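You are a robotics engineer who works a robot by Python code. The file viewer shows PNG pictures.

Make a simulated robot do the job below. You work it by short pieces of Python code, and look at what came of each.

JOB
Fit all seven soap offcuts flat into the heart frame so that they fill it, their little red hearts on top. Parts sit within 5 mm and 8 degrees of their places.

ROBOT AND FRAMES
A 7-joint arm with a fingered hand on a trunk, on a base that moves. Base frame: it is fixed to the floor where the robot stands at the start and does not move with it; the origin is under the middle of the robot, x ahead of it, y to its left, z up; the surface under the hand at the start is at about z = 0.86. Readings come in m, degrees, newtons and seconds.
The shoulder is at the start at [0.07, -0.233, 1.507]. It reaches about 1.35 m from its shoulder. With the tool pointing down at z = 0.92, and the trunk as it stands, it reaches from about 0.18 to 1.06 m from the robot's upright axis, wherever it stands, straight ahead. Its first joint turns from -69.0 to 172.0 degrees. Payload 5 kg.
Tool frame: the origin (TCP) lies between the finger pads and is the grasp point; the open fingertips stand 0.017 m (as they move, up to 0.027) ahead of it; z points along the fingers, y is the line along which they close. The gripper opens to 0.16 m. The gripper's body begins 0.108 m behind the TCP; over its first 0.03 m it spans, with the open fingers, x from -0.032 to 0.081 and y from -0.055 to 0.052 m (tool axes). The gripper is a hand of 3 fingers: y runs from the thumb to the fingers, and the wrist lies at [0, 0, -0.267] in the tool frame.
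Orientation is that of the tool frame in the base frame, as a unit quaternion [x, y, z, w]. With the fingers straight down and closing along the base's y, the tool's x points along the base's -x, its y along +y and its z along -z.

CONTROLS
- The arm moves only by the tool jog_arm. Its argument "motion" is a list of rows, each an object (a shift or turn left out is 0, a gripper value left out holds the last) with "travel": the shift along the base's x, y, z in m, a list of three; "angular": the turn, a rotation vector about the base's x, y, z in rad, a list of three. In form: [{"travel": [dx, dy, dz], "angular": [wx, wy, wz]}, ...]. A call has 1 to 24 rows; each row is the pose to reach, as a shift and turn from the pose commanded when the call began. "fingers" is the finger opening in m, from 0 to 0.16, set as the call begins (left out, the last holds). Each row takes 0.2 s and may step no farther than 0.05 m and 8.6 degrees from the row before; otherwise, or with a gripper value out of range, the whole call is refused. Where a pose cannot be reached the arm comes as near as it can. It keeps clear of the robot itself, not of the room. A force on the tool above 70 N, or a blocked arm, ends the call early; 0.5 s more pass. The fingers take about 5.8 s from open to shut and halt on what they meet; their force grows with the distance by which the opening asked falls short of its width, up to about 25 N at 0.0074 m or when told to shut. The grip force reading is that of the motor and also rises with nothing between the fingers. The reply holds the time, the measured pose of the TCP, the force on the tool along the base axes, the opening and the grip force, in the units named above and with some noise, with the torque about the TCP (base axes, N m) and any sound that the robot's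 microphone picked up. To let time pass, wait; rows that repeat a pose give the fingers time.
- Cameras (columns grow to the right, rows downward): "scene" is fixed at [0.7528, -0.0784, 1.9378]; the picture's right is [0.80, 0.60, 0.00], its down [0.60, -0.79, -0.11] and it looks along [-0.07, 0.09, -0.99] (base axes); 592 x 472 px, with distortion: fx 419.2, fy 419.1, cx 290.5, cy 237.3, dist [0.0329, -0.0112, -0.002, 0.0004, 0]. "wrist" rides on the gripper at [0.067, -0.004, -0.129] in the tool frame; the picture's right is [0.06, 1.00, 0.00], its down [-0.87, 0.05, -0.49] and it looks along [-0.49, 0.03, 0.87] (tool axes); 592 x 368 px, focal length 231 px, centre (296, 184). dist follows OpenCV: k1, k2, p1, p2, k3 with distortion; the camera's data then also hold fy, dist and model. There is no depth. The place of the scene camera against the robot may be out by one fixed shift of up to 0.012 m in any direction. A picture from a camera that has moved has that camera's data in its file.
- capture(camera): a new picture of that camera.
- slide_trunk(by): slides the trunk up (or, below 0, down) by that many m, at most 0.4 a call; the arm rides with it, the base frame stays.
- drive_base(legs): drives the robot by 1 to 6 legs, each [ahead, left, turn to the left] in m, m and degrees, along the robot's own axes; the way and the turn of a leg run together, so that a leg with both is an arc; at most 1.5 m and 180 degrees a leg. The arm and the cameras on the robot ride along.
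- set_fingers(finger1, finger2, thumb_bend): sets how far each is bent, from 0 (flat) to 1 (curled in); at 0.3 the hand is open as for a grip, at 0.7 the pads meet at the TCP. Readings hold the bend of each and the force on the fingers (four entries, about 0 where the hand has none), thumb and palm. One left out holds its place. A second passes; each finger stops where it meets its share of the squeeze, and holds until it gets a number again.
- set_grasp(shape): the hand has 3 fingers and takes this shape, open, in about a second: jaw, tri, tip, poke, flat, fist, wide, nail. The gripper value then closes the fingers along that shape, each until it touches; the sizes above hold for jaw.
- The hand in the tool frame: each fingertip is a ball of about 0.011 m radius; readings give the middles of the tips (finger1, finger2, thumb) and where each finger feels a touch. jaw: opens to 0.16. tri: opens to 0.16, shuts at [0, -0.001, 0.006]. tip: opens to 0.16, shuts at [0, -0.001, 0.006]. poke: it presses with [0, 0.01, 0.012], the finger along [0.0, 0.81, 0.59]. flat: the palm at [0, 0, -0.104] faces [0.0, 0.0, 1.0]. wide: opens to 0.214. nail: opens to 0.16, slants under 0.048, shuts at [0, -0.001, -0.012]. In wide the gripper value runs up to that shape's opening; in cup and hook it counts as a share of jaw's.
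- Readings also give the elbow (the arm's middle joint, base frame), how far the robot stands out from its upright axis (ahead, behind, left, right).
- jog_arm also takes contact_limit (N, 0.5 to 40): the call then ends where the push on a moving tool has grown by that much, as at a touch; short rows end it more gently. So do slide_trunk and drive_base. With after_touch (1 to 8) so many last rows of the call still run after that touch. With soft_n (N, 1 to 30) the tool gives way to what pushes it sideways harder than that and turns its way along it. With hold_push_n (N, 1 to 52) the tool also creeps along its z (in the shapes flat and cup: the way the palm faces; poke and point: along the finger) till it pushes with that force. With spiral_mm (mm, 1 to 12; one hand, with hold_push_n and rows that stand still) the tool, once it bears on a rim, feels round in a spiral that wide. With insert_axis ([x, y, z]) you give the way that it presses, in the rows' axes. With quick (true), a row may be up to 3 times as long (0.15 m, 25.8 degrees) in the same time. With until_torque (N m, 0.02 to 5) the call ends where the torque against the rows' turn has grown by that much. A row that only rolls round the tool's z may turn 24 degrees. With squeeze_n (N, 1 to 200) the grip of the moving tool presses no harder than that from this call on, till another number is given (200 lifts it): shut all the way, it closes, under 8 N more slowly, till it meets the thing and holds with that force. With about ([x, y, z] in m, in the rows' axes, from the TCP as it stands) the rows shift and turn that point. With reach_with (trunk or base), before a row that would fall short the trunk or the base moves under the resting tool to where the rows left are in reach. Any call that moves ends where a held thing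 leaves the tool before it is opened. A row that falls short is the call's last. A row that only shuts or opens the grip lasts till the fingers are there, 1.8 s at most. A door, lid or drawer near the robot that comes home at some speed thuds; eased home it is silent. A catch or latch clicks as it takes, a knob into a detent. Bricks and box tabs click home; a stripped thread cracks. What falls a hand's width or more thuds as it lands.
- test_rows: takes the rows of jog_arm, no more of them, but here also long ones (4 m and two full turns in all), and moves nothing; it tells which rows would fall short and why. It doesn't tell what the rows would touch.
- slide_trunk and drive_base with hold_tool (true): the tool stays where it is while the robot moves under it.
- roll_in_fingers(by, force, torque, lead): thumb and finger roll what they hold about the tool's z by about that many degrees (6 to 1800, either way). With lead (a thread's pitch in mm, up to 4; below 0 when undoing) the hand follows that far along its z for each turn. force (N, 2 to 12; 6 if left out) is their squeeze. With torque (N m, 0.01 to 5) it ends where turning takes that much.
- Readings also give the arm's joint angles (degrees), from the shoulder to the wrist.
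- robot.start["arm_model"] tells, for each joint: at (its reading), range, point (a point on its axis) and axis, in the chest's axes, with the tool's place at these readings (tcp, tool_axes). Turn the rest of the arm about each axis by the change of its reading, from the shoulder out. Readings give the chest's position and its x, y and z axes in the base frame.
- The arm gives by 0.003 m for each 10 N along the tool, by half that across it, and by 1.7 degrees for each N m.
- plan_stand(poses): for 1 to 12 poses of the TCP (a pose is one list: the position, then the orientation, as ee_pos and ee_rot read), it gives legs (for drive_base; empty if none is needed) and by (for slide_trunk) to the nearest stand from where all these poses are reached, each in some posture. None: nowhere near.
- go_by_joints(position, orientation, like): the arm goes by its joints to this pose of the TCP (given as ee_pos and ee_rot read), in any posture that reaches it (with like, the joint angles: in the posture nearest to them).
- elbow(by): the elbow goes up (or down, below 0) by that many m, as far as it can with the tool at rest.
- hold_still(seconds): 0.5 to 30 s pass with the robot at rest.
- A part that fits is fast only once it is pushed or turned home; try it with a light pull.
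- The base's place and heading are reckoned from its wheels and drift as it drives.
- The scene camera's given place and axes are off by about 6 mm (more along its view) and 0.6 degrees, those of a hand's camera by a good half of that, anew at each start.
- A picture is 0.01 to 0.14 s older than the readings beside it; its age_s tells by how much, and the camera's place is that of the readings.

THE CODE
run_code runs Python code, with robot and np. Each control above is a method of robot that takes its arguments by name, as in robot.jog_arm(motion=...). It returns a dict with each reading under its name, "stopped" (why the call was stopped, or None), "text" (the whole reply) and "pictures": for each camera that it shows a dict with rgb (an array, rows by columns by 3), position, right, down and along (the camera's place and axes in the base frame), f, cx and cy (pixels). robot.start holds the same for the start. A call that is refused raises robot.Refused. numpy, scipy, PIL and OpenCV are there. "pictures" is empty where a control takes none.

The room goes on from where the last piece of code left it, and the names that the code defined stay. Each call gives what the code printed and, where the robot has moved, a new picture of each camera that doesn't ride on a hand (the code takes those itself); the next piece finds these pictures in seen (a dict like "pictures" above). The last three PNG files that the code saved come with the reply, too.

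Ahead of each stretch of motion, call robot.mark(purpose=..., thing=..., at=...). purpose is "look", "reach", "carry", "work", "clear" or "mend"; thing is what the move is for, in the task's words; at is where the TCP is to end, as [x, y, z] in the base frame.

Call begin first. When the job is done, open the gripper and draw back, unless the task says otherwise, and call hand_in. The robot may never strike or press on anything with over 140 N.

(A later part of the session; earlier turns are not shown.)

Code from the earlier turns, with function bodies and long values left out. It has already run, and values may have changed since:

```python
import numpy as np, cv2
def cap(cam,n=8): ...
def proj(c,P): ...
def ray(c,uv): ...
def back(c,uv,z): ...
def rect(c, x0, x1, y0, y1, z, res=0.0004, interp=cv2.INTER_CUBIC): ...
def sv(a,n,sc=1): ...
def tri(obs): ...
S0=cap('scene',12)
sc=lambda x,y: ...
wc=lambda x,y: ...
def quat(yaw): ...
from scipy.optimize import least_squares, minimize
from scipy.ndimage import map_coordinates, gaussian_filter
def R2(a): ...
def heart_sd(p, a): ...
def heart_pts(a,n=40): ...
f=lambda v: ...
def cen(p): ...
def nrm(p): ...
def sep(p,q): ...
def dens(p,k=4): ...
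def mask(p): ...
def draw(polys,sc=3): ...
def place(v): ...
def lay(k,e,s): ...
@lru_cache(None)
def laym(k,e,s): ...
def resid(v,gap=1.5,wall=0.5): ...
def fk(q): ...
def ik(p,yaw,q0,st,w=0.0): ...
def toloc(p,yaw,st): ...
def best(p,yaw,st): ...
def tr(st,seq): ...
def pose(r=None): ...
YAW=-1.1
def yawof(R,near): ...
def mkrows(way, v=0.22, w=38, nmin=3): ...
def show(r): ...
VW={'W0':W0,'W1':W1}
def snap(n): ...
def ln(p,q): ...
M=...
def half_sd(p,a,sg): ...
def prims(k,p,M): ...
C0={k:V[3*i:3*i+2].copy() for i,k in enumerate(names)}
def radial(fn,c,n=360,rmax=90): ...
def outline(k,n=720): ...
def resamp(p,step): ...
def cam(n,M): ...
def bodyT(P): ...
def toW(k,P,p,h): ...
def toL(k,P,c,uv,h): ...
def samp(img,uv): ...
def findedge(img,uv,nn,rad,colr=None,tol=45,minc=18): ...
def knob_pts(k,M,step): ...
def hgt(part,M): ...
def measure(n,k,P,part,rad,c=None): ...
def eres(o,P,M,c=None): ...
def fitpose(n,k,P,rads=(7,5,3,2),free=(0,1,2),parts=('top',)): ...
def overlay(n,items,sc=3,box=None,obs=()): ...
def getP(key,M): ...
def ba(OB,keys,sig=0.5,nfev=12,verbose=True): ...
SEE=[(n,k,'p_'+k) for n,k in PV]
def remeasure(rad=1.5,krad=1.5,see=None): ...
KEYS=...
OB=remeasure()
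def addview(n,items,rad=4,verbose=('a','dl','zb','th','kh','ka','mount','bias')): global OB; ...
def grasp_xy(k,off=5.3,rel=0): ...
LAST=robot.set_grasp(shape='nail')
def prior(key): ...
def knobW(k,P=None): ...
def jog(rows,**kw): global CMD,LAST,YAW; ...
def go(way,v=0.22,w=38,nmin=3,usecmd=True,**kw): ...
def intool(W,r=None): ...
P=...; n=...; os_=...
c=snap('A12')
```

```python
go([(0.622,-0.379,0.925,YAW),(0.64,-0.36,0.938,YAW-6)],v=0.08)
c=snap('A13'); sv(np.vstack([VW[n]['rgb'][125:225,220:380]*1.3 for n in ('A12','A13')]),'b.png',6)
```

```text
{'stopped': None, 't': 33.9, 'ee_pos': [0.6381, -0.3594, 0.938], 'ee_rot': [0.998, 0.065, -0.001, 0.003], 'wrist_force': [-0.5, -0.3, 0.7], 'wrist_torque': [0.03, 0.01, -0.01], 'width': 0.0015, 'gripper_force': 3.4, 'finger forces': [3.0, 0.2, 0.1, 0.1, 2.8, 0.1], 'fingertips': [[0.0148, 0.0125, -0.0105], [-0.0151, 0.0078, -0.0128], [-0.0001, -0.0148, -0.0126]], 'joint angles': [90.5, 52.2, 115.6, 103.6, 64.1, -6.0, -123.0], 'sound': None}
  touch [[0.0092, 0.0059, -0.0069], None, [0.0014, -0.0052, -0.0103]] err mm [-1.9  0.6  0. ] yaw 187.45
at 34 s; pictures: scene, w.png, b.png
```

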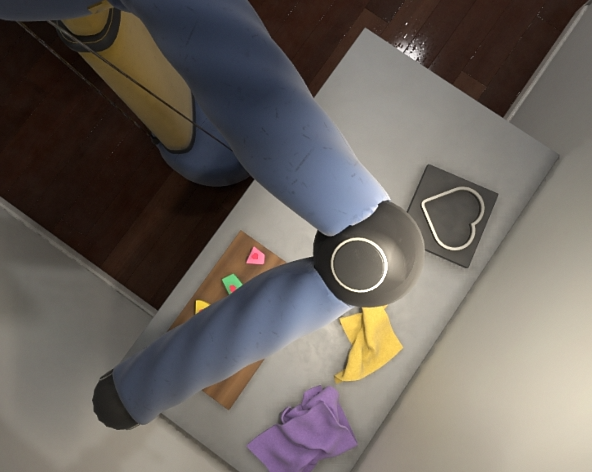

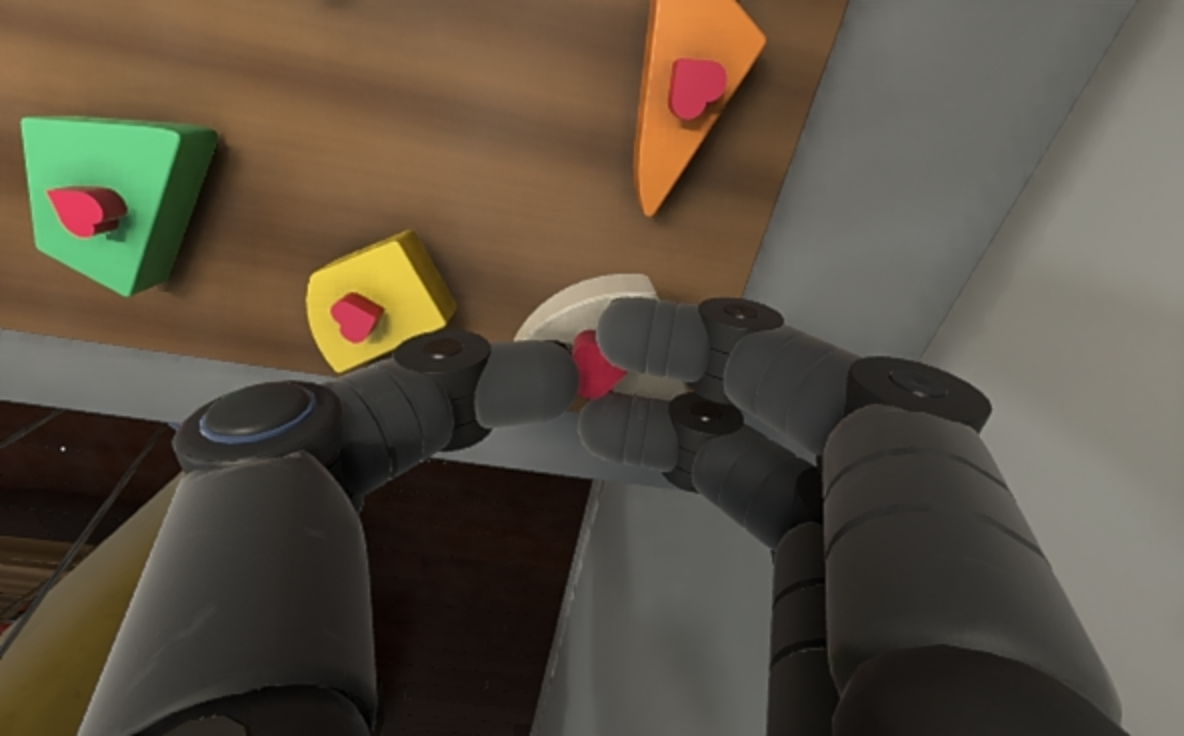

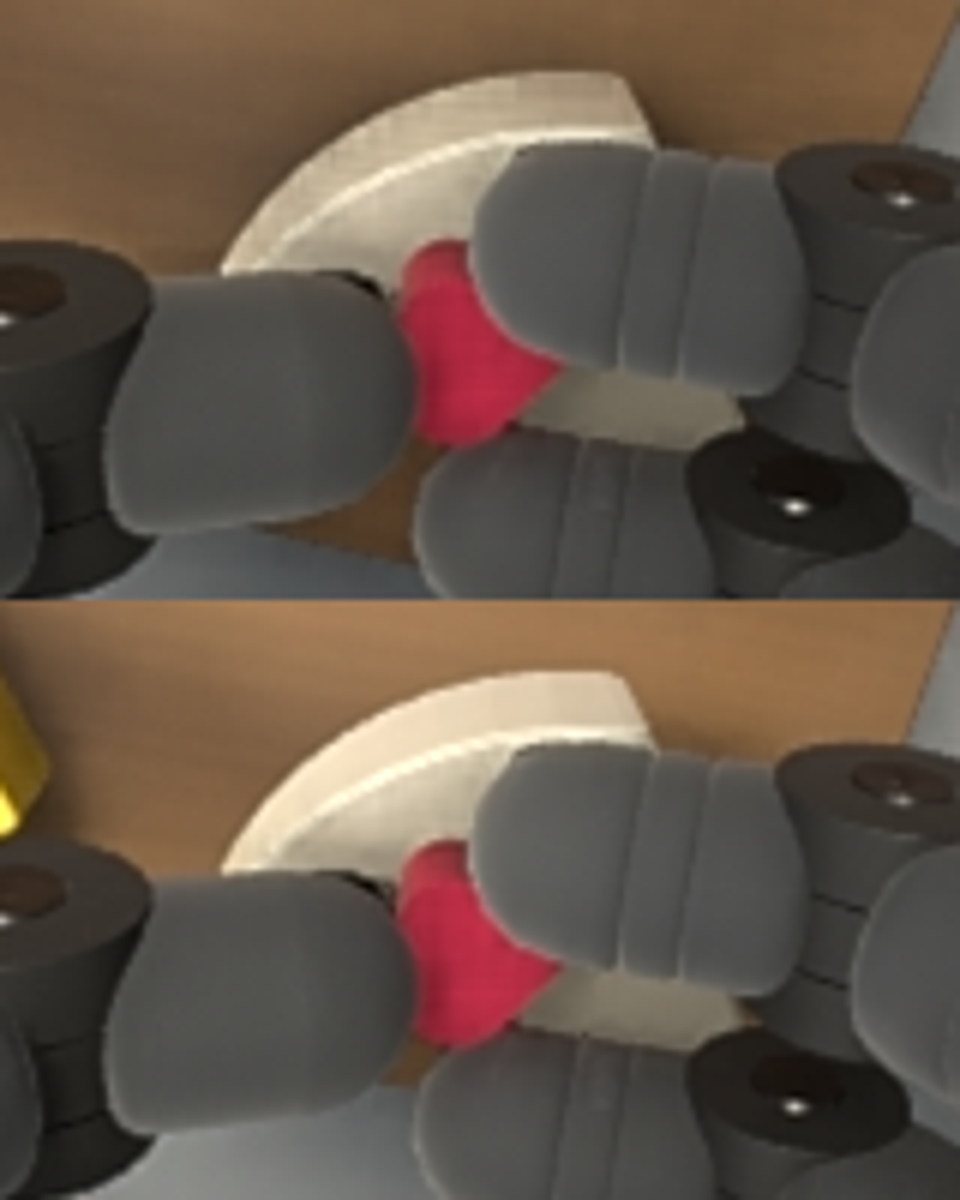

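```python
cS=cam('S0',M)
fc=back(cS,proj(S0,[0.96135,0.3022,0.885]),0.880); fx=back(cS,proj(S0,[0.96135+.05*np.cos(.2191),0.3022+.05*np.sin(.2191),0.885]),0.880)-fc
M['f_frame']=np.array([fc[0]*1000,fc[1]*1000,np.arctan2(fx[1],fx[0])]); M['zf']=np.array([870.]); M['fr']=np.array([2.,9.,10.]); C0['frame']=np.zeros(2)
print(M['f_frame'])
def target(k,d=(0,0),da=0):
    F=M['f_frame']; return np.r_[F[:2]+R2(F[2])@(C0[k]+d),F[2]+da,M['zf'][0],0,0]
kw,an=knobW('white',target('white')); tg=kw[:2]+R2(np.radians(an))@[0.0043,0]; print(tg,an)
go([(0.71,-0.2,0.945,165),(0.86,0.12,0.945,120),(*tg,0.94,an+90-4)],v=0.22)
c=snap('B1')
```

```text
[969.1592 290.7499   0.2002]
[1.0214 0.246 ] 11.472027853220602
{'stopped': None, 't': 38.7, 'ee_pos': [1.0216, 0.2455, 0.9387], 'ee_rot': [0.754, -0.657, 0.003, 0.0], 'wrist_force': [0.5, -0.3, -0.2], 'wrist_torque': [-0.01, 0.02, -0.02], 'width': 0.0008, 'gripper_force': 6.0, 'finger forces': [3.9, 0.9, 0.1, 0.1, 4.7, 0.0], 'fingertips': [[0.0148, 0.0125, -0.0105], [-0.0153, 0.0068, -0.0132], [-0.0001, -0.0148, -0.0126]], 'joint angles': [98.8, 5.2, 129.9, 86.4, 49.2, 10.6, 28.4], 'sound': None}
  touch [[0.0084, 0.0051, -0.0053], [-0.0071, 0.0028, -0.0115], [0.0011, -0.0042, -0.0094]] err mm [ 0.2 -0.5 -1.3] yaw 97.87
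at 39 s; pictures: scene, w.png
```

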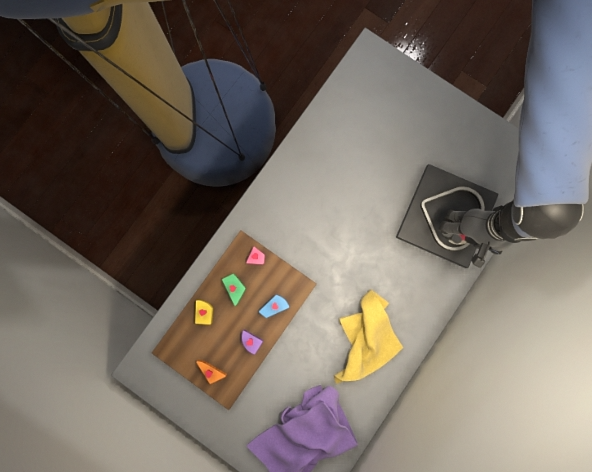

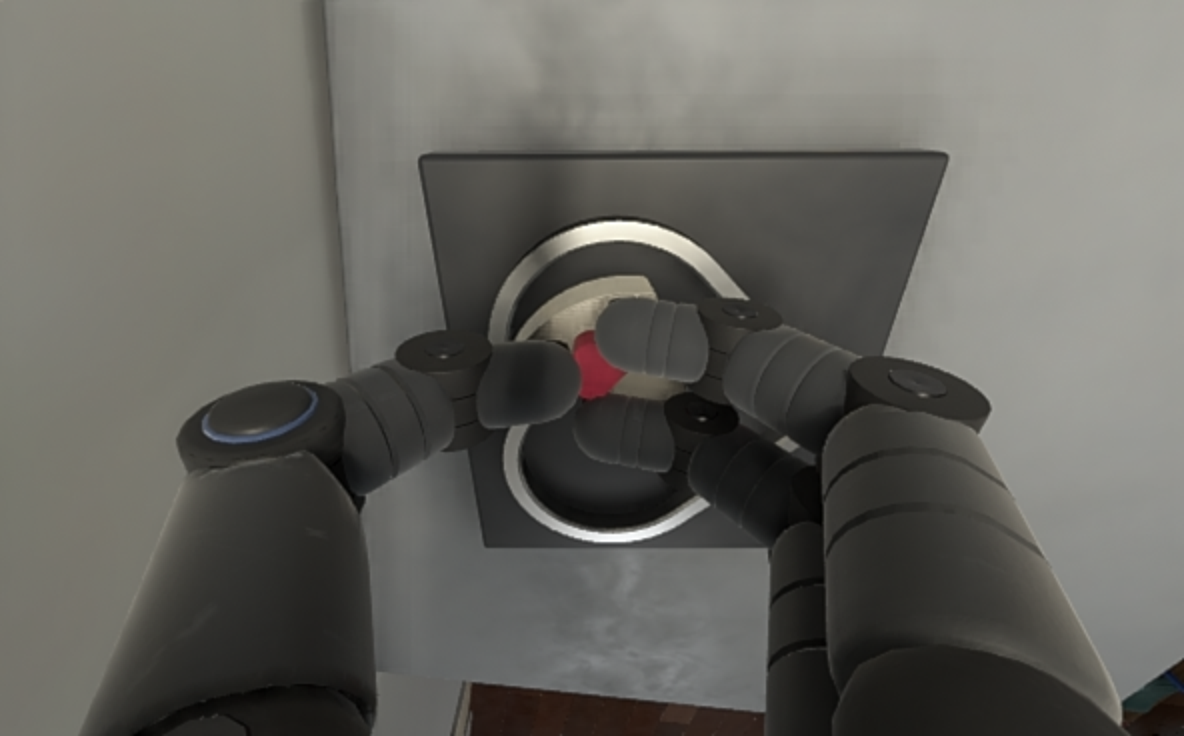

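```python
def handmask(dil=0):
    m=np.zeros((736,1184),np.uint8)
    cv2.fillPoly(m,[np.array([(80,736),(185,470),(172,440),(200,400),(260,378),(325,378),(395,355),(400,335),(440,326),(490,338),(565,336),(586,370),(582,405),(555,425),(490,432),(470,452),(430,460),(362,498),(378,560),(380,736)]),
      np.array([(592,335),(600,310),(618,295),(700,297),(740,293),(785,310),(860,355),(930,358),(995,400),(980,440),(1150,736),(765,736),(765,548),(700,500),(665,480),(600,468),(570,430),(580,404),(600,395),(665,394),(690,390),(690,385),(620,376),(600,358)])],1)
    m=m[::2,::2]; return cv2.dilate(m,np.ones((2*dil+1,)*2,np.uint8)) if dil else m
VW['B1']['mask']=handmask(2); VW['B1']['mask'][135:175,255:335]=1
def fcurve(off): return radial(lambda p:heart_sd(p,M['a'][0])-off,np.array([20.,0]),720,120)
def frame_curves(): return [(fcurve(M['fr'][0]),M['fr'][2]),(fcurve(M['fr'][1]),M['fr'][2])]
FP={'fi':(0,1),'fo':(1,1),'fib':(0,0),'fob':(1,0)}
def fmeasure(n,P,rad):
    c=cam(n,M); img=c['rgb']; out=[]
    px=np.linalg.norm(c['position']*1000-[P[0],P[1],P[3]])/c['f']
    for part in (('fi','fo') if n[0]=='S' else FP):
        i,up=FP[part]; p=resamp(fcurve(M['fr'][i]),px*2); h=up*M['fr'][2]
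        tg=np.roll(p,-1,0)-np.roll(p,1,0); tg/=np.linalg.norm(tg,axis=1)[:,None]; nl=np.stack([tg[:,1],-tg[:,0]],1)*(1 if i else -1)
        good=(np.abs(p[:,1])>6)
        uv=proj(c,toW('frame',P,p,h)); t2=proj(c,toW('frame',P,p+tg*.1,h))-uv; nn=np.stack([t2[:,1],-t2[:,0]],1); nn/=np.linalg.norm(nn,axis=1)[:,None]
        nn*=np.sign(((proj(c,toW('frame',P,p+nl*.1,h))-uv)*nn).sum(1))[:,None]
        if not up: good&=((uv-proj(c,toW('frame',P,p,M['fr'][2])))*nn).sum(1)>rad+2.5
        e,ok,outs=findedge(img,uv,nn,min(rad,1.2) if n[0]=='S' else rad,None,minc=40 if up else 12)
        dd=(samp(img,e-nn*1.2)-samp(img,e+nn*1.2)).mean(1); good&=(dd>0) if up else (dd<0)
        good&=ok&(e[:,0]>3)&(e[:,1]>3)&(e[:,0]<img.shape[1]-4)&(e[:,1]<img.shape[0]-4)
        for mk in ('mask','fmask'):
            if mk in c: good&=map_coordinates(c[mk],[e[:,1],e[:,0]],order=0)==0
        out.append(dict(n=n,k='frame',part=part,uv=e[good],nn=nn[good]))
    return out
def fres(o,P,M,c=None):
    if len(o['uv'])==0: return np.zeros(0)
    c=c or cam(o['n'],M); N=len(o['uv']); i,up=FP[o['part']]
    p=toL('frame',P,c,np.vstack([o['uv'],o['uv']+o['nn']*.2]),up*M['fr'][2]); d=(heart_sd(p,M['a'][0])-M['fr'][i])*(1 if i else -1)
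    s=np.maximum((d[N:]-d[:N]),.5*np.linalg.norm(p[N:]-p[:N],axis=1))/.2
    return d[:N]/s-up*M['bias'][int('dist' in c)]
def fitframe(n,rads=(3,2,1.5),free=(0,1,2),P=None):
    P=getP('f_frame',M).copy() if P is None else P.copy(); free=list(free)
    for rad in rads:
        os_=fmeasure(n,P,rad)
        def f(x):
            Q=P.copy();Q[free]=x; return np.concatenate([fres(o,Q,M) for o in os_])
        r=least_squares(f,P[free],loss='soft_l1',f_scale=.3,x_scale=np.array([1,1,.03,1,.03,.03])[free]); P[free]=r.x
    return P,os_,np.median(np.abs(r.fun))
sv(overlay('B1',[('frame',getP('f_frame',M))],5,(190,480,65,290)),'a.png')
sv(VW['B1']['rgb'][95:285,225:400]*1.5,'b.png',6)
```

```text
at 39 s; pictures: a.png, b.png
```

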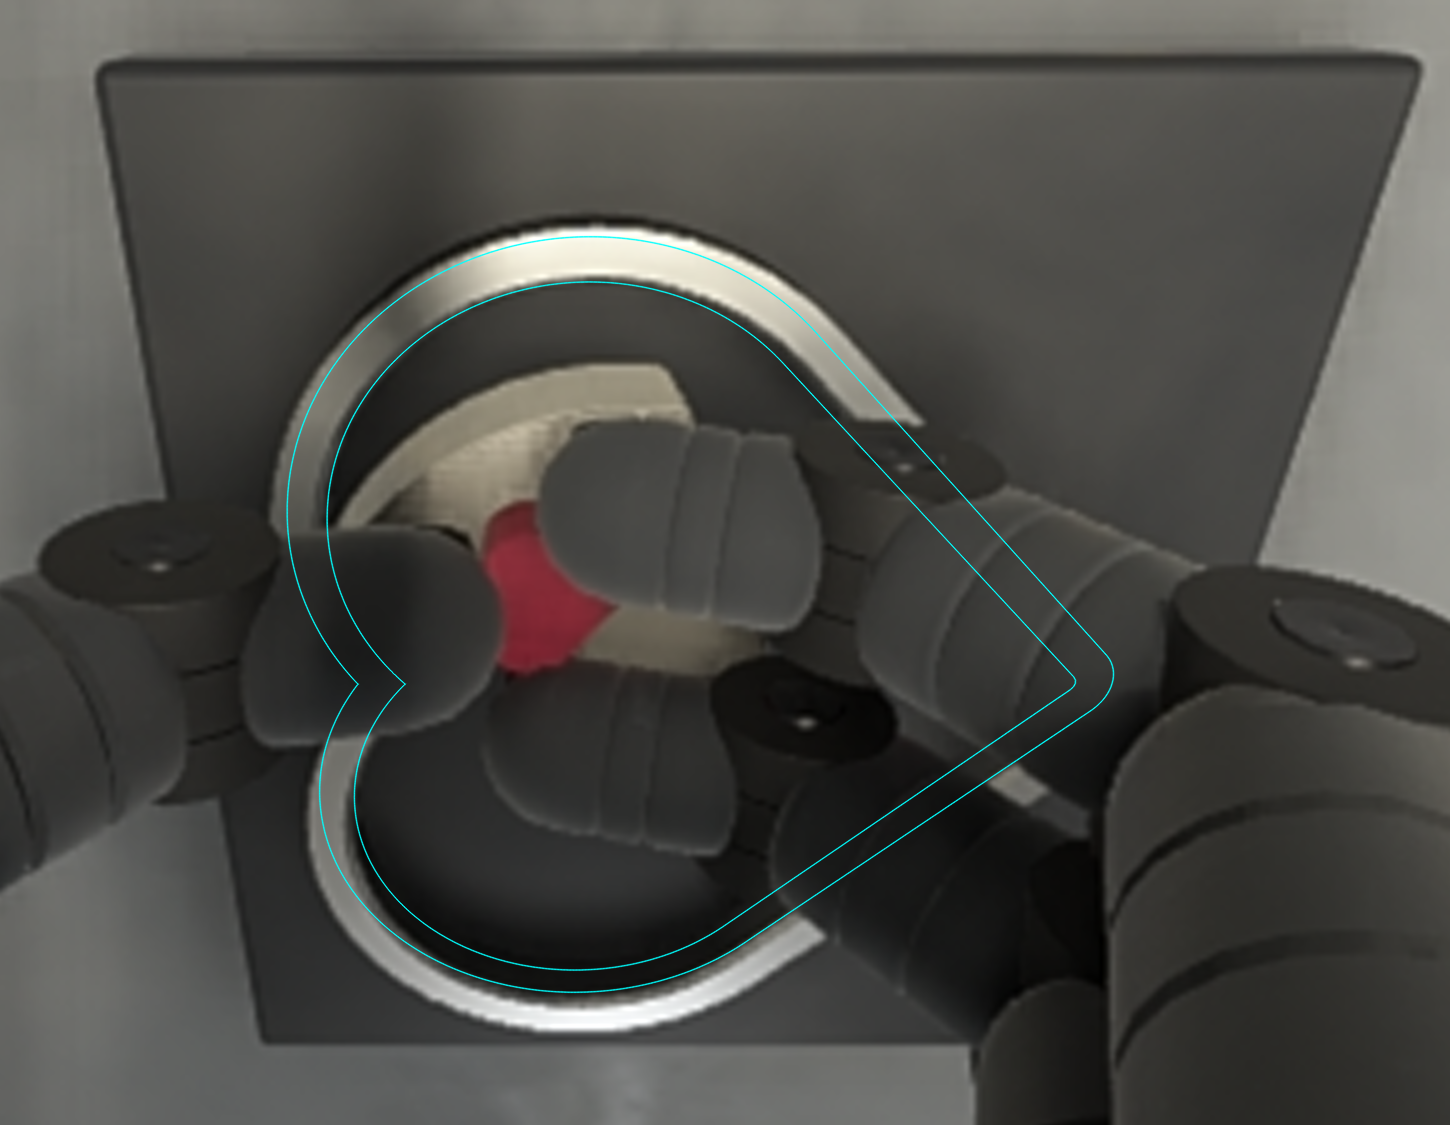

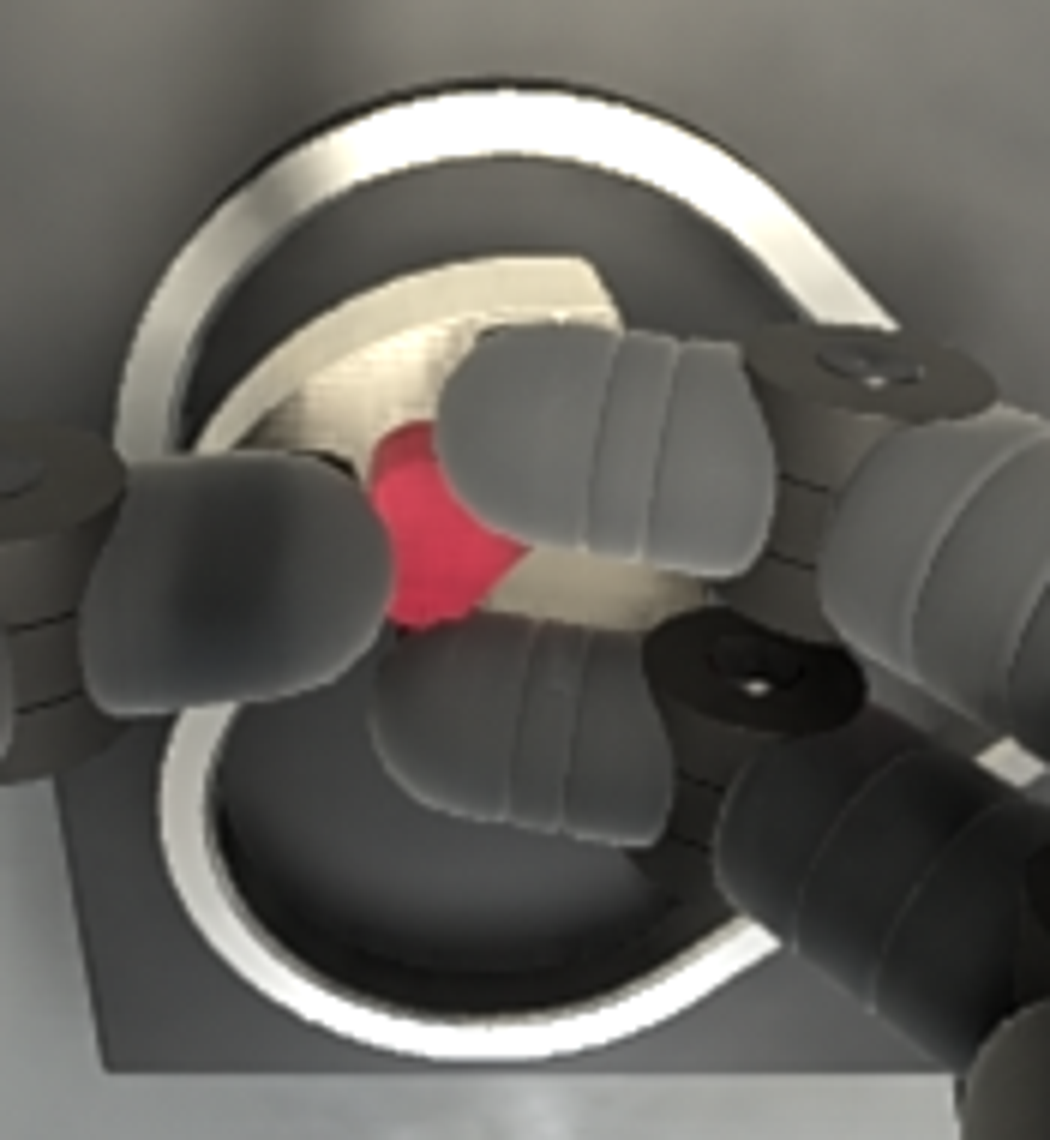

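```python
P=getP('f_frame',M)+[0,0,0,10,0,0]
P,os_,e=fitframe('B1',(6,4,3,2,1.5),(0,1,2,3),P); print(P,e)
M['f_frame']=P[:3].copy(); M['zf']=P[3:4].copy()
FP={'fi':(0,1),'fo':(1,1)}
_pr2=prior
def prior(key):
    if key=='fr': return np.array([2,9,10.]),np.array([5,5,.01])
    return _pr2(key)
SEE.append(('S0','frame','f_frame')); KEYS+=['f_frame','zf','fr']
addview('B1',[('frame','f_frame')],rad=2,verbose=('a','dl','zb','zf','fr','mount','bias','v_S0'))
sv(overlay('B1',[('frame',getP('f_frame',M))],5,(190,480,65,290),[o for o in OB if o['n']=='B1']),'a.png')
c=cam('B1',M); cS=cam('S0',M)
s8=lambda x,y:np.array([385+(x+.5)/8-.5,150+(y+.5)/8-.5]); w5=lambda x,y:np.array([190+(x+.5)/5-.5,65+(y+.5)/5-.5])
for a_,b_ in [((668,942),(97,72)),((908,350),(262,1044)),((99,690),(1421,68))]: print(tri([(cS,s8(*a_)),(c,w5(*b_))]))
```

```text
[969.4731 286.5998   0.1989 884.2923   0.       0.    ] 0.10851619694507561
cost 131.25923859779851 n 3425 med px 0.07722075519525361
cost 132.34118915156446 n 3572 med px 0.07769539278462864
  a [87.583] +- [0.34]
  dl [0.652] +- [0.11]
  zb [869.038] +- [0.49]
  mount [ 1.313 -1.417  1.313  0.099  0.047  0.266] +- [0.3  0.46 0.67 0.08 0.07 0.08]
  bias [0.109 0.101] +- [0.04 0.03]
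  v_S0 [ -4.802 -11.214   7.82    0.056  -0.214  -1.289] +- [6.48 4.4  1.25 0.22 0.34 0.05]
  f_frame [969.139 287.026   0.197] +- [0.5  0.62 0.  ]
  zf [884.019] +- [1.14]
  fr [ 1.935  8.813 10.   ] +- [0.27 0.28 0.01]
  v_B1 [-0.055 -0.039 -0.002 -0.038  0.012  0.002] +- [0.4  0.4  0.4  0.09 0.09 0.1 ]
(array([1.0913, 0.2061, 0.882 ]), [array([-0.14, -0.06]), array([-0.59, -0.09])])
(array([1.0507, 0.4106, 0.8795]), [array([0.03, 0.03]), array([ 0.02, -0.02])])
(array([0.9019, 0.1686, 0.8805]), [array([-0.02,  0.14]), array([-0.04,  0.44])])
at 39 s; pictures: a.png
```

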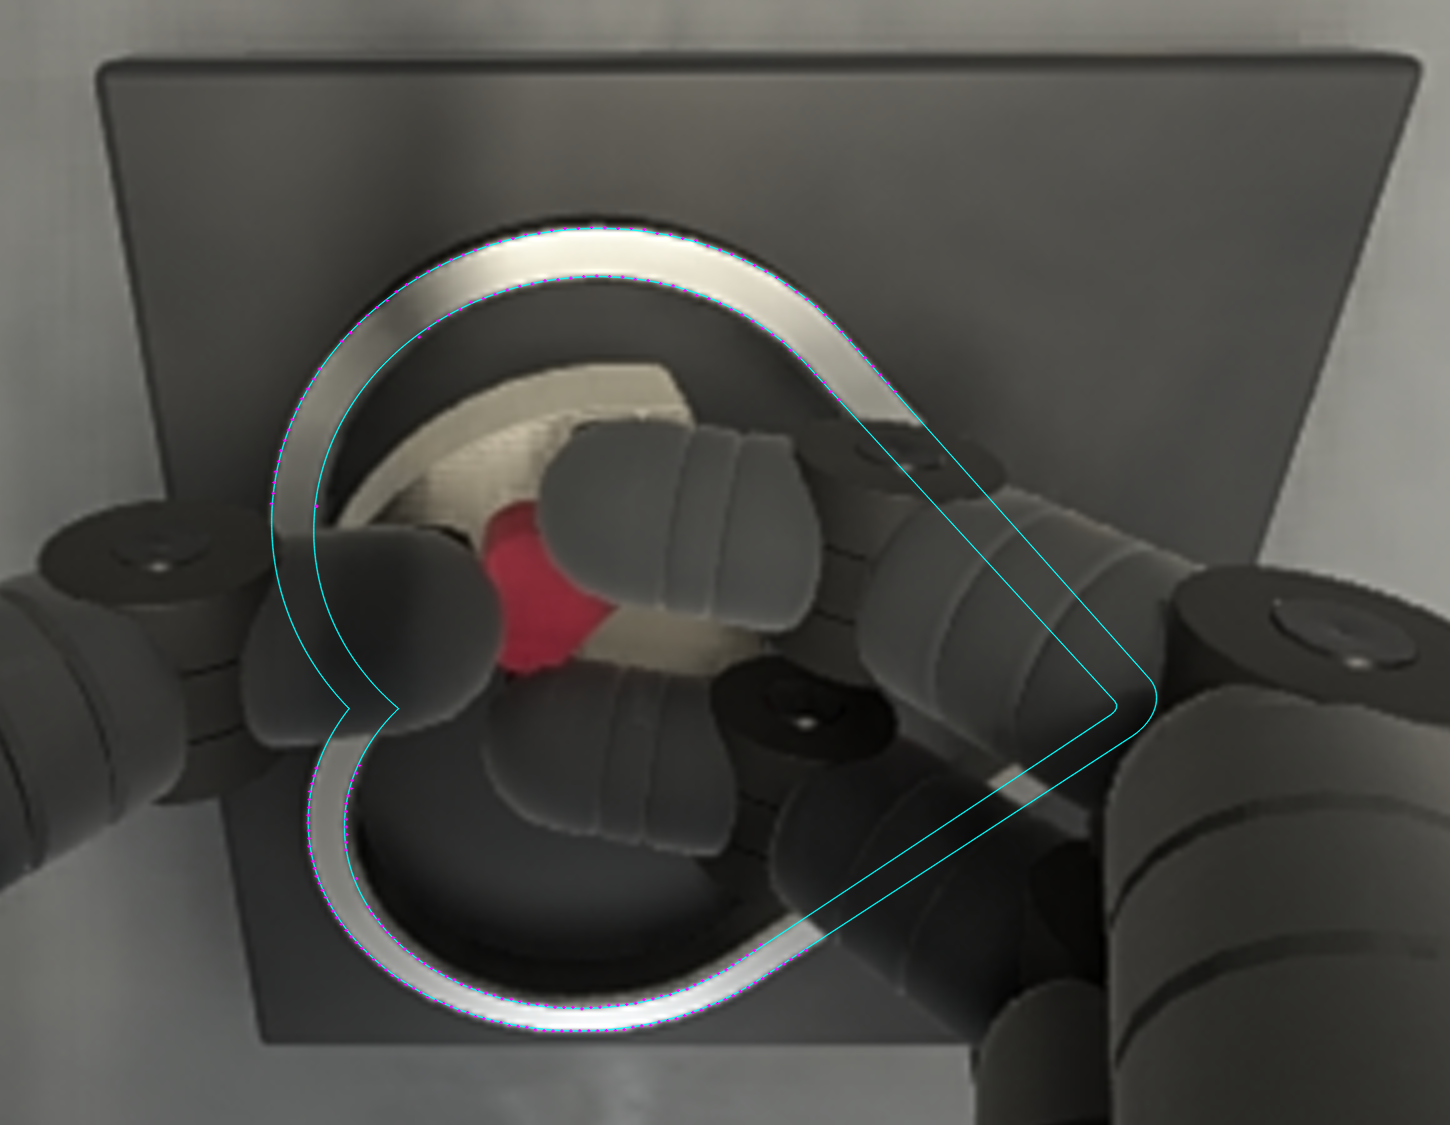

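```python
M['zf']=M['zf']-3.5; M['fr'][2]=13.5
def prior(key):
    if key=='fr': return np.array([2,9,13.5]),np.array([5,5,.01])
    return _pr2(key)
_fe=findedge
def fit_held(n,k,P,rads=(5,3,2,1.5),sd=(3,3,.15,1.0,.035,.035),parts=('top','bot','knob','kbot'),minc=12,pic='a.png'):
    global findedge
    P0=np.array(P,float);P=P0.copy(); c=cam(n,M)
    findedge=lambda img,uv,nn,rad,colr=None,tol=45,minc_=None:_fe(img,uv,nn,rad,None,minc=minc)
    try:
        for rad in rads:
            os_=[measure(n,k,P,pt,rad,c) for pt in parts]
            def f(x):
                e=np.concatenate([eres(o,x,M,c) for o in os_]); s=.3 if rad<2.5 else .8
                return np.r_[np.sign(e)*np.sqrt(s**2*np.log1p((e/s)**2))/.6,(x-P0)/np.array(sd)]
            r=least_squares(f,P,x_scale=np.array([1,1,.03,1,.03,.03])); P=r.x
    finally: findedge=_fe
    s=np.sqrt(np.diag(np.linalg.inv(r.jac.T@r.jac))); D=np.array([1,1,57.3,1,57.3,57.3])
    print(k,'pose',(P*D).round(2),'+-',(s*D).round(2),[len(o['uv']) for o in os_],'med',round(np.median(np.abs(r.fun))*.6,2),'knob in tool',intool(knobW(k,P)[0],VW[n]['read']).round(1))
    if pic: sv(overlay(n,[(k,P)],7,(215,385,105,240),os_)*1.25,pic)
    return P
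def camR(n): c=cam(n,M); return np.stack([c['right'],c['down'],c['along']],1),c['position']*1000
def RtP(R,t,near):
    z=R[:,2]; ax=np.cross([0,0,1],z); rv=ax/max(np.linalg.norm(ax),1e-9)*np.arccos(min(1,z[2]))
    Rz=cv2.Rodrigues(-rv)[0]@R; y=np.arctan2(Rz[1,0],Rz[0,0]); return np.array([t[0],t[1],y,t[2],rv[0],rv[1]])
def orth(R): u,s,v=np.linalg.svd(R); return u@v
def carry(P,n0,n1):
    R,t=bodyT(P); A,a_=camR(n0); B,b_=camR(n1); D=orth(B@A.T)
    return RtP(D@R,D@(t-a_)+b_,0)
for n in ('A11','A12','A13','B1'): VW[n]['mask']=handmask(1)
VW['B1']['fmask']=handmask(2); VW['B1']['fmask'][135:175,255:335]=1
P=fit_held('A11','white',[625.3,-386.9,1.856,869,0,0],sd=(3,3,.15,.3,.005,.005))
P=fit_held('A13','white',carry(P,'A11','A13'),pic='b.png')
PH=fit_held('B1','white',carry(P,'A13','B1')); print(target('white'))
```

```text
white pose [ 625.46 -388.15  104.44  869.06   -0.14    0.2 ] +- [0.15 0.27 0.72 0.28 0.24 0.23] [33, 63, 17, 9] med 0.12 knob in tool [ 0.8  5.1 -2. ]
white pose [ 641.09 -364.78  106.51  920.45    1.21   -1.31] +- [0.3  0.53 1.21 0.91 0.75 0.66] [33, 60, 12, 8] med 0.08 knob in tool [ 0.8  3.5 -1.7]
white pose [1014.33  242.53   14.11  920.62    2.89   -1.93] +- [0.47 0.32 0.88 0.67 0.76 0.88] [33, 59, 19, 10] med 0.11 knob in tool [ 2.   5.8 -1.3]
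[1014.9425  239.9257    0.1972  880.5191    0.        0.    ]
at 39 s; pictures: b.png, a.png
```

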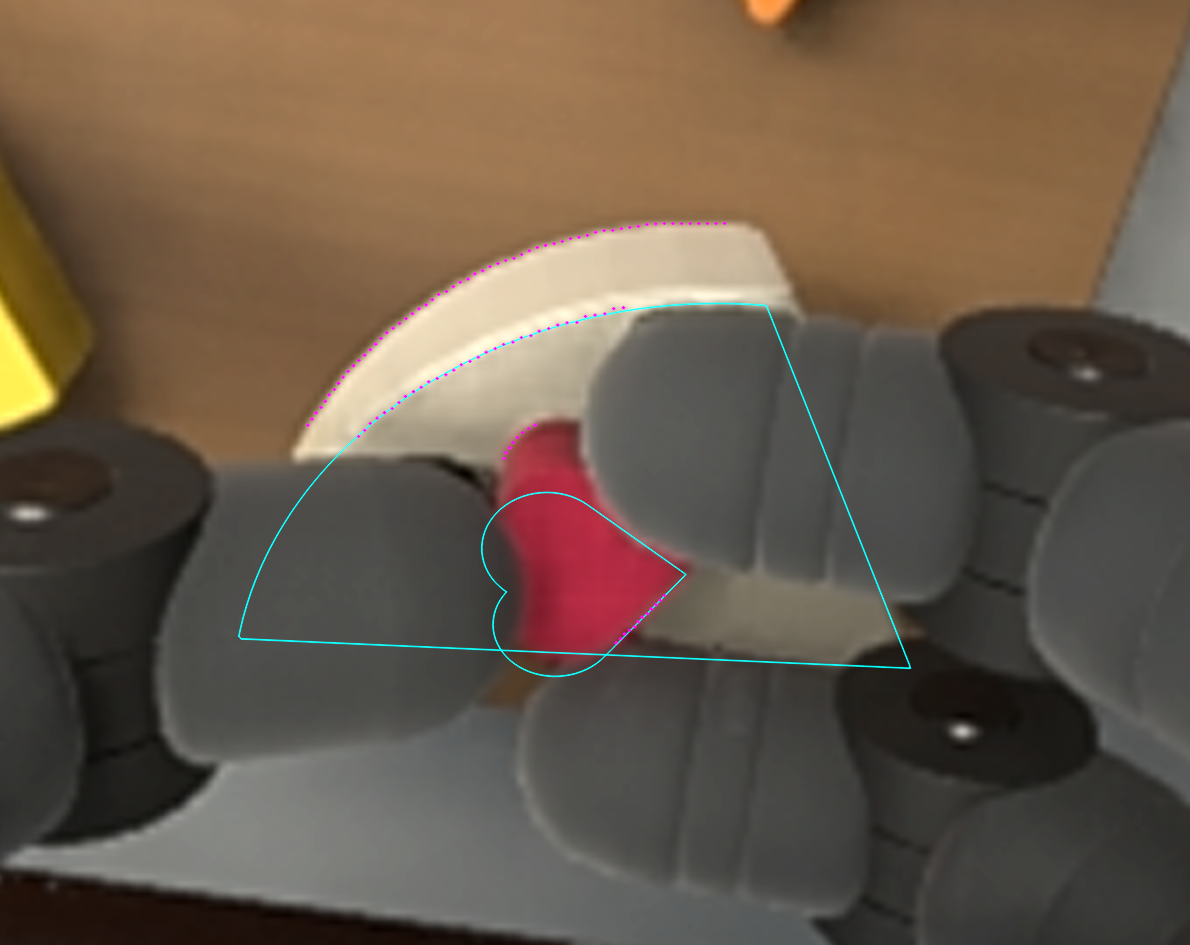

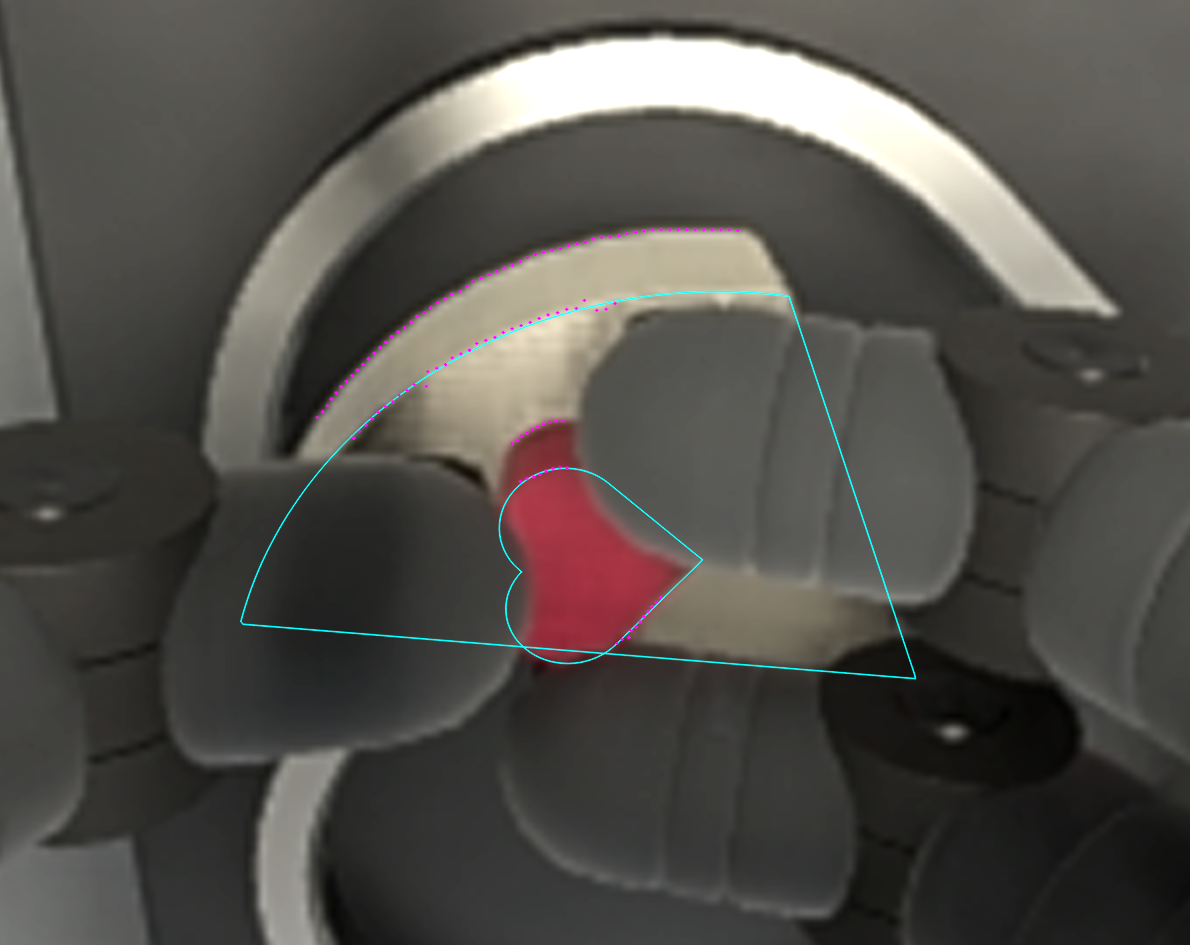

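```python
_meas=measure; _eres=eres; RHO=1.0
def core(k): return radial(lambda p:prims(k,p,M).max(0)+RHO,C0[k],1440)
def measure(n,k,P,part,rad,c=None):
    if part!='vert': return _meas(n,k,P,part,rad,c)
    c=c or cam(n,M); R,t=bodyT(P); o=((c['position']*1000-t)@R)[:2]+C0[k]; q=core(k)
    d0=C0[k]-o; an=np.arctan2(d0[0]*(q-o)[:,1]-d0[1]*(q-o)[:,0],(q-o)@d0); UV=[];NN=[];Q=[];SG=[]
    for j,sg in ((an.argmax(),1),(an.argmin(),-1)):
        d=(q[j]-o)/np.linalg.norm(q[j]-o); nl=sg*np.array([-d[1],d[0]]); p=(q[j]+RHO*nl)[None]
        u0,u1=[proj(c,toW(k,P,p,h))[0] for h in (4,M['th'][0]-3)]; l=np.linalg.norm(u1-u0)
        if l<3: continue
        uv=np.linspace(u0,u1,int(l*1.5)); nn=np.array([(u1-u0)[1],-(u1-u0)[0]])/l; nn*=np.sign((proj(c,toW(k,P,p+nl*.1,4))[0]-u0)@nn); nn=np.tile(nn,(len(uv),1))
        e,ok,_=findedge(c['rgb'],uv,nn,rad)
        if 'mask' in c: ok&=map_coordinates(c['mask'],[e[:,1],e[:,0]],order=0)==0
        UV+=list(e[ok]);NN+=list(nn[ok]);Q+=[q[j]]*ok.sum();SG+=[sg]*ok.sum()
    return dict(n=n,k=k,part='vert',uv=np.array(UV).reshape(-1,2),nn=np.array(NN),q=np.array(Q),sg=np.array(SG))
def eres(o,P,M,c=None):
    if o['part']!='vert' or len(o['uv'])==0: return _eres(o,P,M,c)
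    c=c or cam(o['n'],M); R,t=bodyT(P); oc=(c['position']*1000-t)@R; d=(ray(c,o['uv'])@R)[:,:2]; d/=np.linalg.norm(d,axis=1)[:,None]
    nl=o['sg'][:,None]*np.stack([-d[:,1],d[:,0]],1)
    return (((oc[:2]+C0[o['k']]-o['q'])*nl).sum(1)-RHO)/(np.linalg.norm(oc)/c['f'])
ALLP=('top','bot','knob','kbot','vert')
P=fit_held('A7','white',getP('p_white2',M),sd=(3,3,.15,.3,.005,.005),parts=ALLP,rads=(2,1.5));print(getP('p_white2',M))
P=fit_held('A11','white',[625.3,-386.9,1.856,869,0,0],sd=(3,3,.15,.3,.005,.005),parts=ALLP[1:])
P=fit_held('A13','white',carry(P,'A11','A13'),pic='b.png',parts=ALLP[1:])
PH=fit_held('B1','white',carry(P,'A13','B1'),parts=ALLP[1:]); print(target('white'))
```

```text
white pose [ 625.47 -388.34  103.24  869.07    0.08    0.04] +- [0.11 0.1  0.2  0.24 0.22 0.21] [131, 33, 65, 6, 17] med 0.08 knob in tool [-0.4  5.1 49.2]
[ 625.4764 -388.3824    1.8026  869.0382    0.        0.    ]
white pose [ 625.16 -387.54  106.06  869.12    0.19   -0.1 ] +- [0.12 0.12 0.4  0.28 0.25 0.26] [62, 16, 10, 8] med 0.09 knob in tool [ 0.4  4.5 -2.1]
white pose [ 641.5  -365.97  103.13  920.68    0.7     1.21] +- [0.26 0.2  0.41 0.81 0.74 0.78] [60, 18, 11, 10] med 0.07 knob in tool [ 2.1  4.7 -2. ]
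white pose [1014.12  242.39   13.67  920.74    2.51   -1.53] +- [0.2  0.27 0.44 0.83 0.65 0.75] [59, 17, 10, 9] med 0.08 knob in tool [ 2.   5.9 -1.4]
[1014.9425  239.9257    0.1972  880.5191    0.        0.    ]
at 39 s; pictures: b.png, a.png
```

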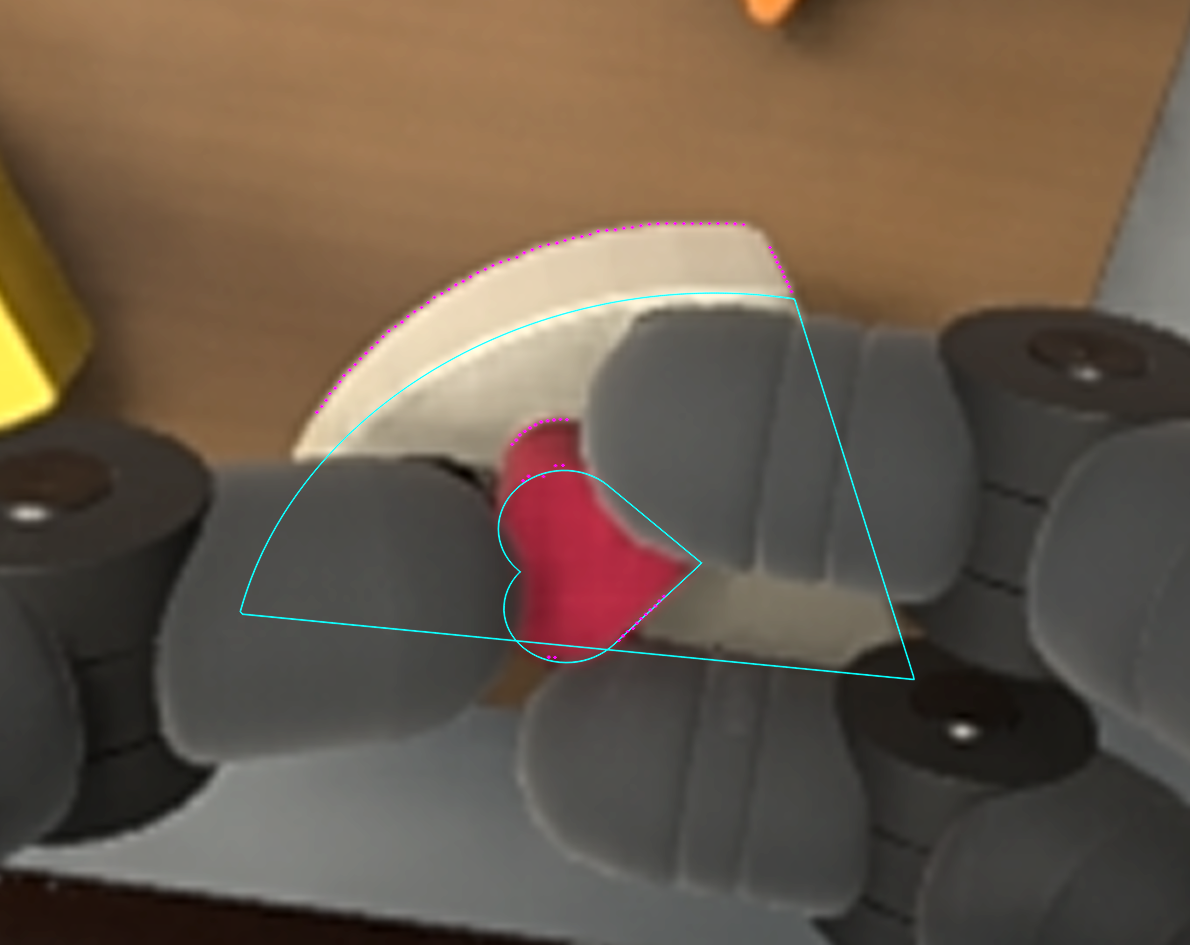

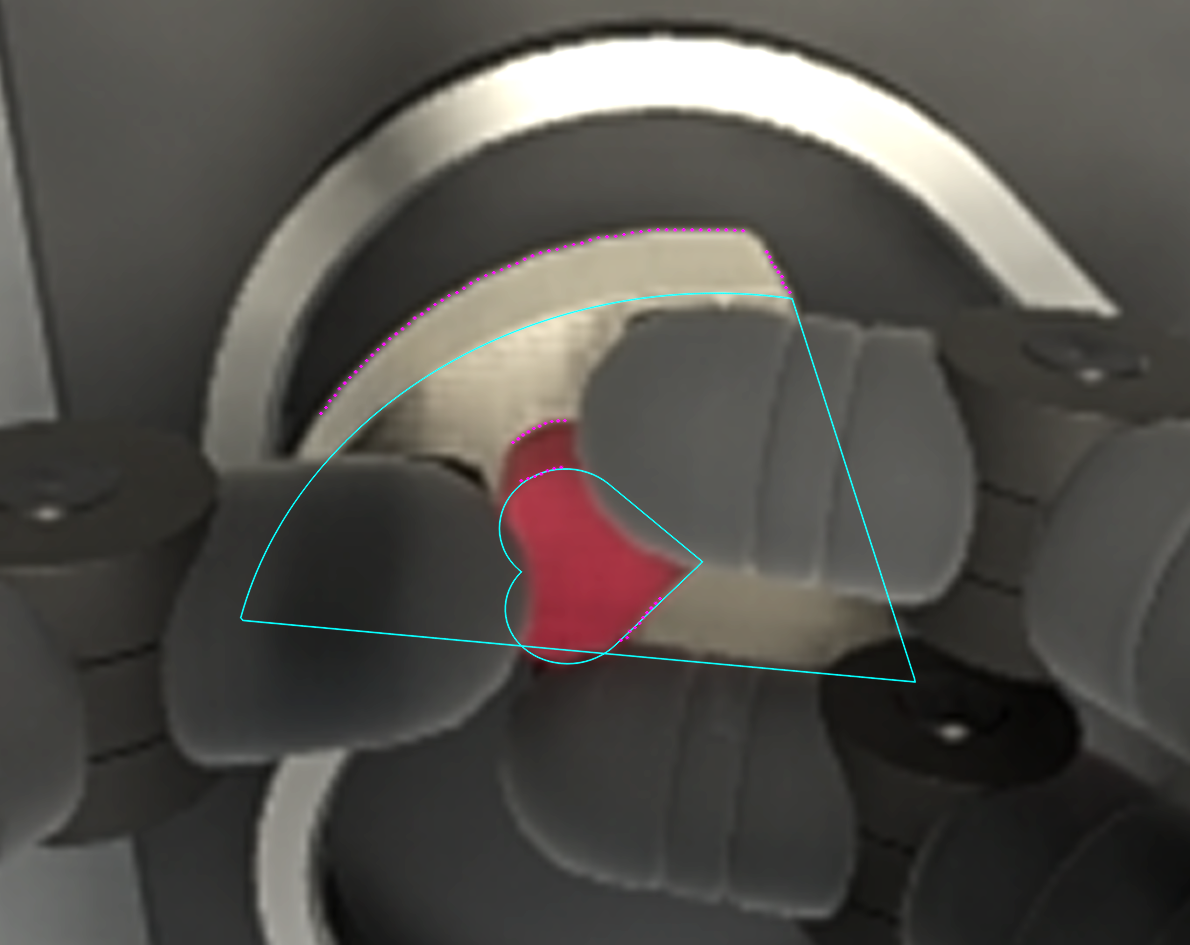

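```python
def rows_piece(P,Ts,ns,tiltgain=1.0):
    # rows that take the held piece from pose P through the poses Ts
    p,_=pose(); R,t=bodyT(P); rows=[]; prev=np.zeros(6)
    for T,n in zip(Ts,ns):
        T=np.array(T,float); T[4:]=P[4:]*(1-tiltgain); R1,t1=bodyT(T); D=R1@R.T
        cur=np.r_[(D@(p*1000-t)+t1)/1000-p,cv2.Rodrigues(D)[0].ravel()]
        for i in range(n):
            x=prev+(cur-prev)*(i+1)/n; rows.append({'travel':[float(v) for v in x[:3]],'angular':[float(v) for v in x[3:]]})
        prev=cur
    return rows
def up(T,h): T=T.copy();T[3]+=h;return T
def rel(k,P,F=None):
    F=getP('f_frame',M) if F is None else F
    return np.r_[R2(-F[2])@(P[:2]-F[:2])-C0[k],(np.degrees(P[2]-F[2])+180)%360-180,P[3]-F[3],np.degrees(P[4:])].round(2)
def piecemask(n,items,dil=2):
    c=cam(n,M); m=np.zeros(c['rgb'].shape[:2],np.uint8)
    for k,P in items:
        o=outline(k,180); cv2.fillConvexPoly(m,cv2.convexHull(np.vstack([proj(c,toW(k,P,o,h)) for h in (0,M['th'][0])]).round().astype(np.int32)),1)
        o=knob_pts(k,M,1); cv2.fillConvexPoly(m,cv2.convexHull(np.vstack([proj(c,toW(k,P,o,hgt(h,M))) for h in ('top','knob')]).round().astype(np.int32)),1)
    return cv2.dilate(m,np.ones((2*dil+1,)*2,np.uint8))
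T=target('white',(-1,2.5))
jog(rows_piece(PH,[up(T,20),up(T,6)],[4,4]))
c=snap('B2'); c['mask']=handmask(1); PH=fit_held('B2','white',carry(PH,'B1','B2'),parts=ALLP[1:],rads=(3,2,1.5))
c['fmask']=piecemask('B2',[('white',PH)])|handmask(2)
F,os_,e=fitframe('B2',free=(0,1,2,3)); print(F,getP('f_frame',M),e); print(rel('white',PH,F))
sv(overlay('B2',[('frame',F)],4,(190,480,105,340),os_),'b.png')
```

```text
{'stopped': None, 't': 40.6, 'ee_pos': [1.0199, 0.2466, 0.9047], 'ee_rot': [0.738, -0.674, 0.007, 0.027], 'wrist_force': [0.7, -0.7, -0.3], 'wrist_torque': [0.01, -0.02, -0.03], 'width': 0.0008, 'gripper_force': 6.5, 'finger forces': [3.9, 0.9, 0.0, 0.1, 4.7, 0.0], 'fingertips': [[0.0148, 0.0125, -0.0105], [-0.0153, 0.0068, -0.0132], [-0.0001, -0.0148, -0.0126]], 'joint angles': [93.8, 4.1, 128.2, 82.2, 50.8, 11.3, 35.4], 'sound': None}
  touch [[0.0088, 0.0048, -0.0057], [-0.0073, 0.0024, -0.0109], [0.0004, -0.0051, -0.0101]] err mm [-1.5  0.3 -0.7] yaw 95.15
white pose [1012.59  243.99   11.22  887.99    0.6     0.23] +- [0.21 0.23 0.46 0.82 0.58 0.71] [57, 18, 10, 9] med 0.11 knob in tool [ 1.4  5.  -2.4]
[969.7736 287.792    0.1981 880.9062   0.       0.    ] [969.1394 287.026    0.1972 880.5191   0.       0.    ] 0.09455400103844586
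[-2.33  3.79 -0.13  7.08  0.6   0.23]
at 41 s; pictures: scene, w.png, a.png, b.png
```

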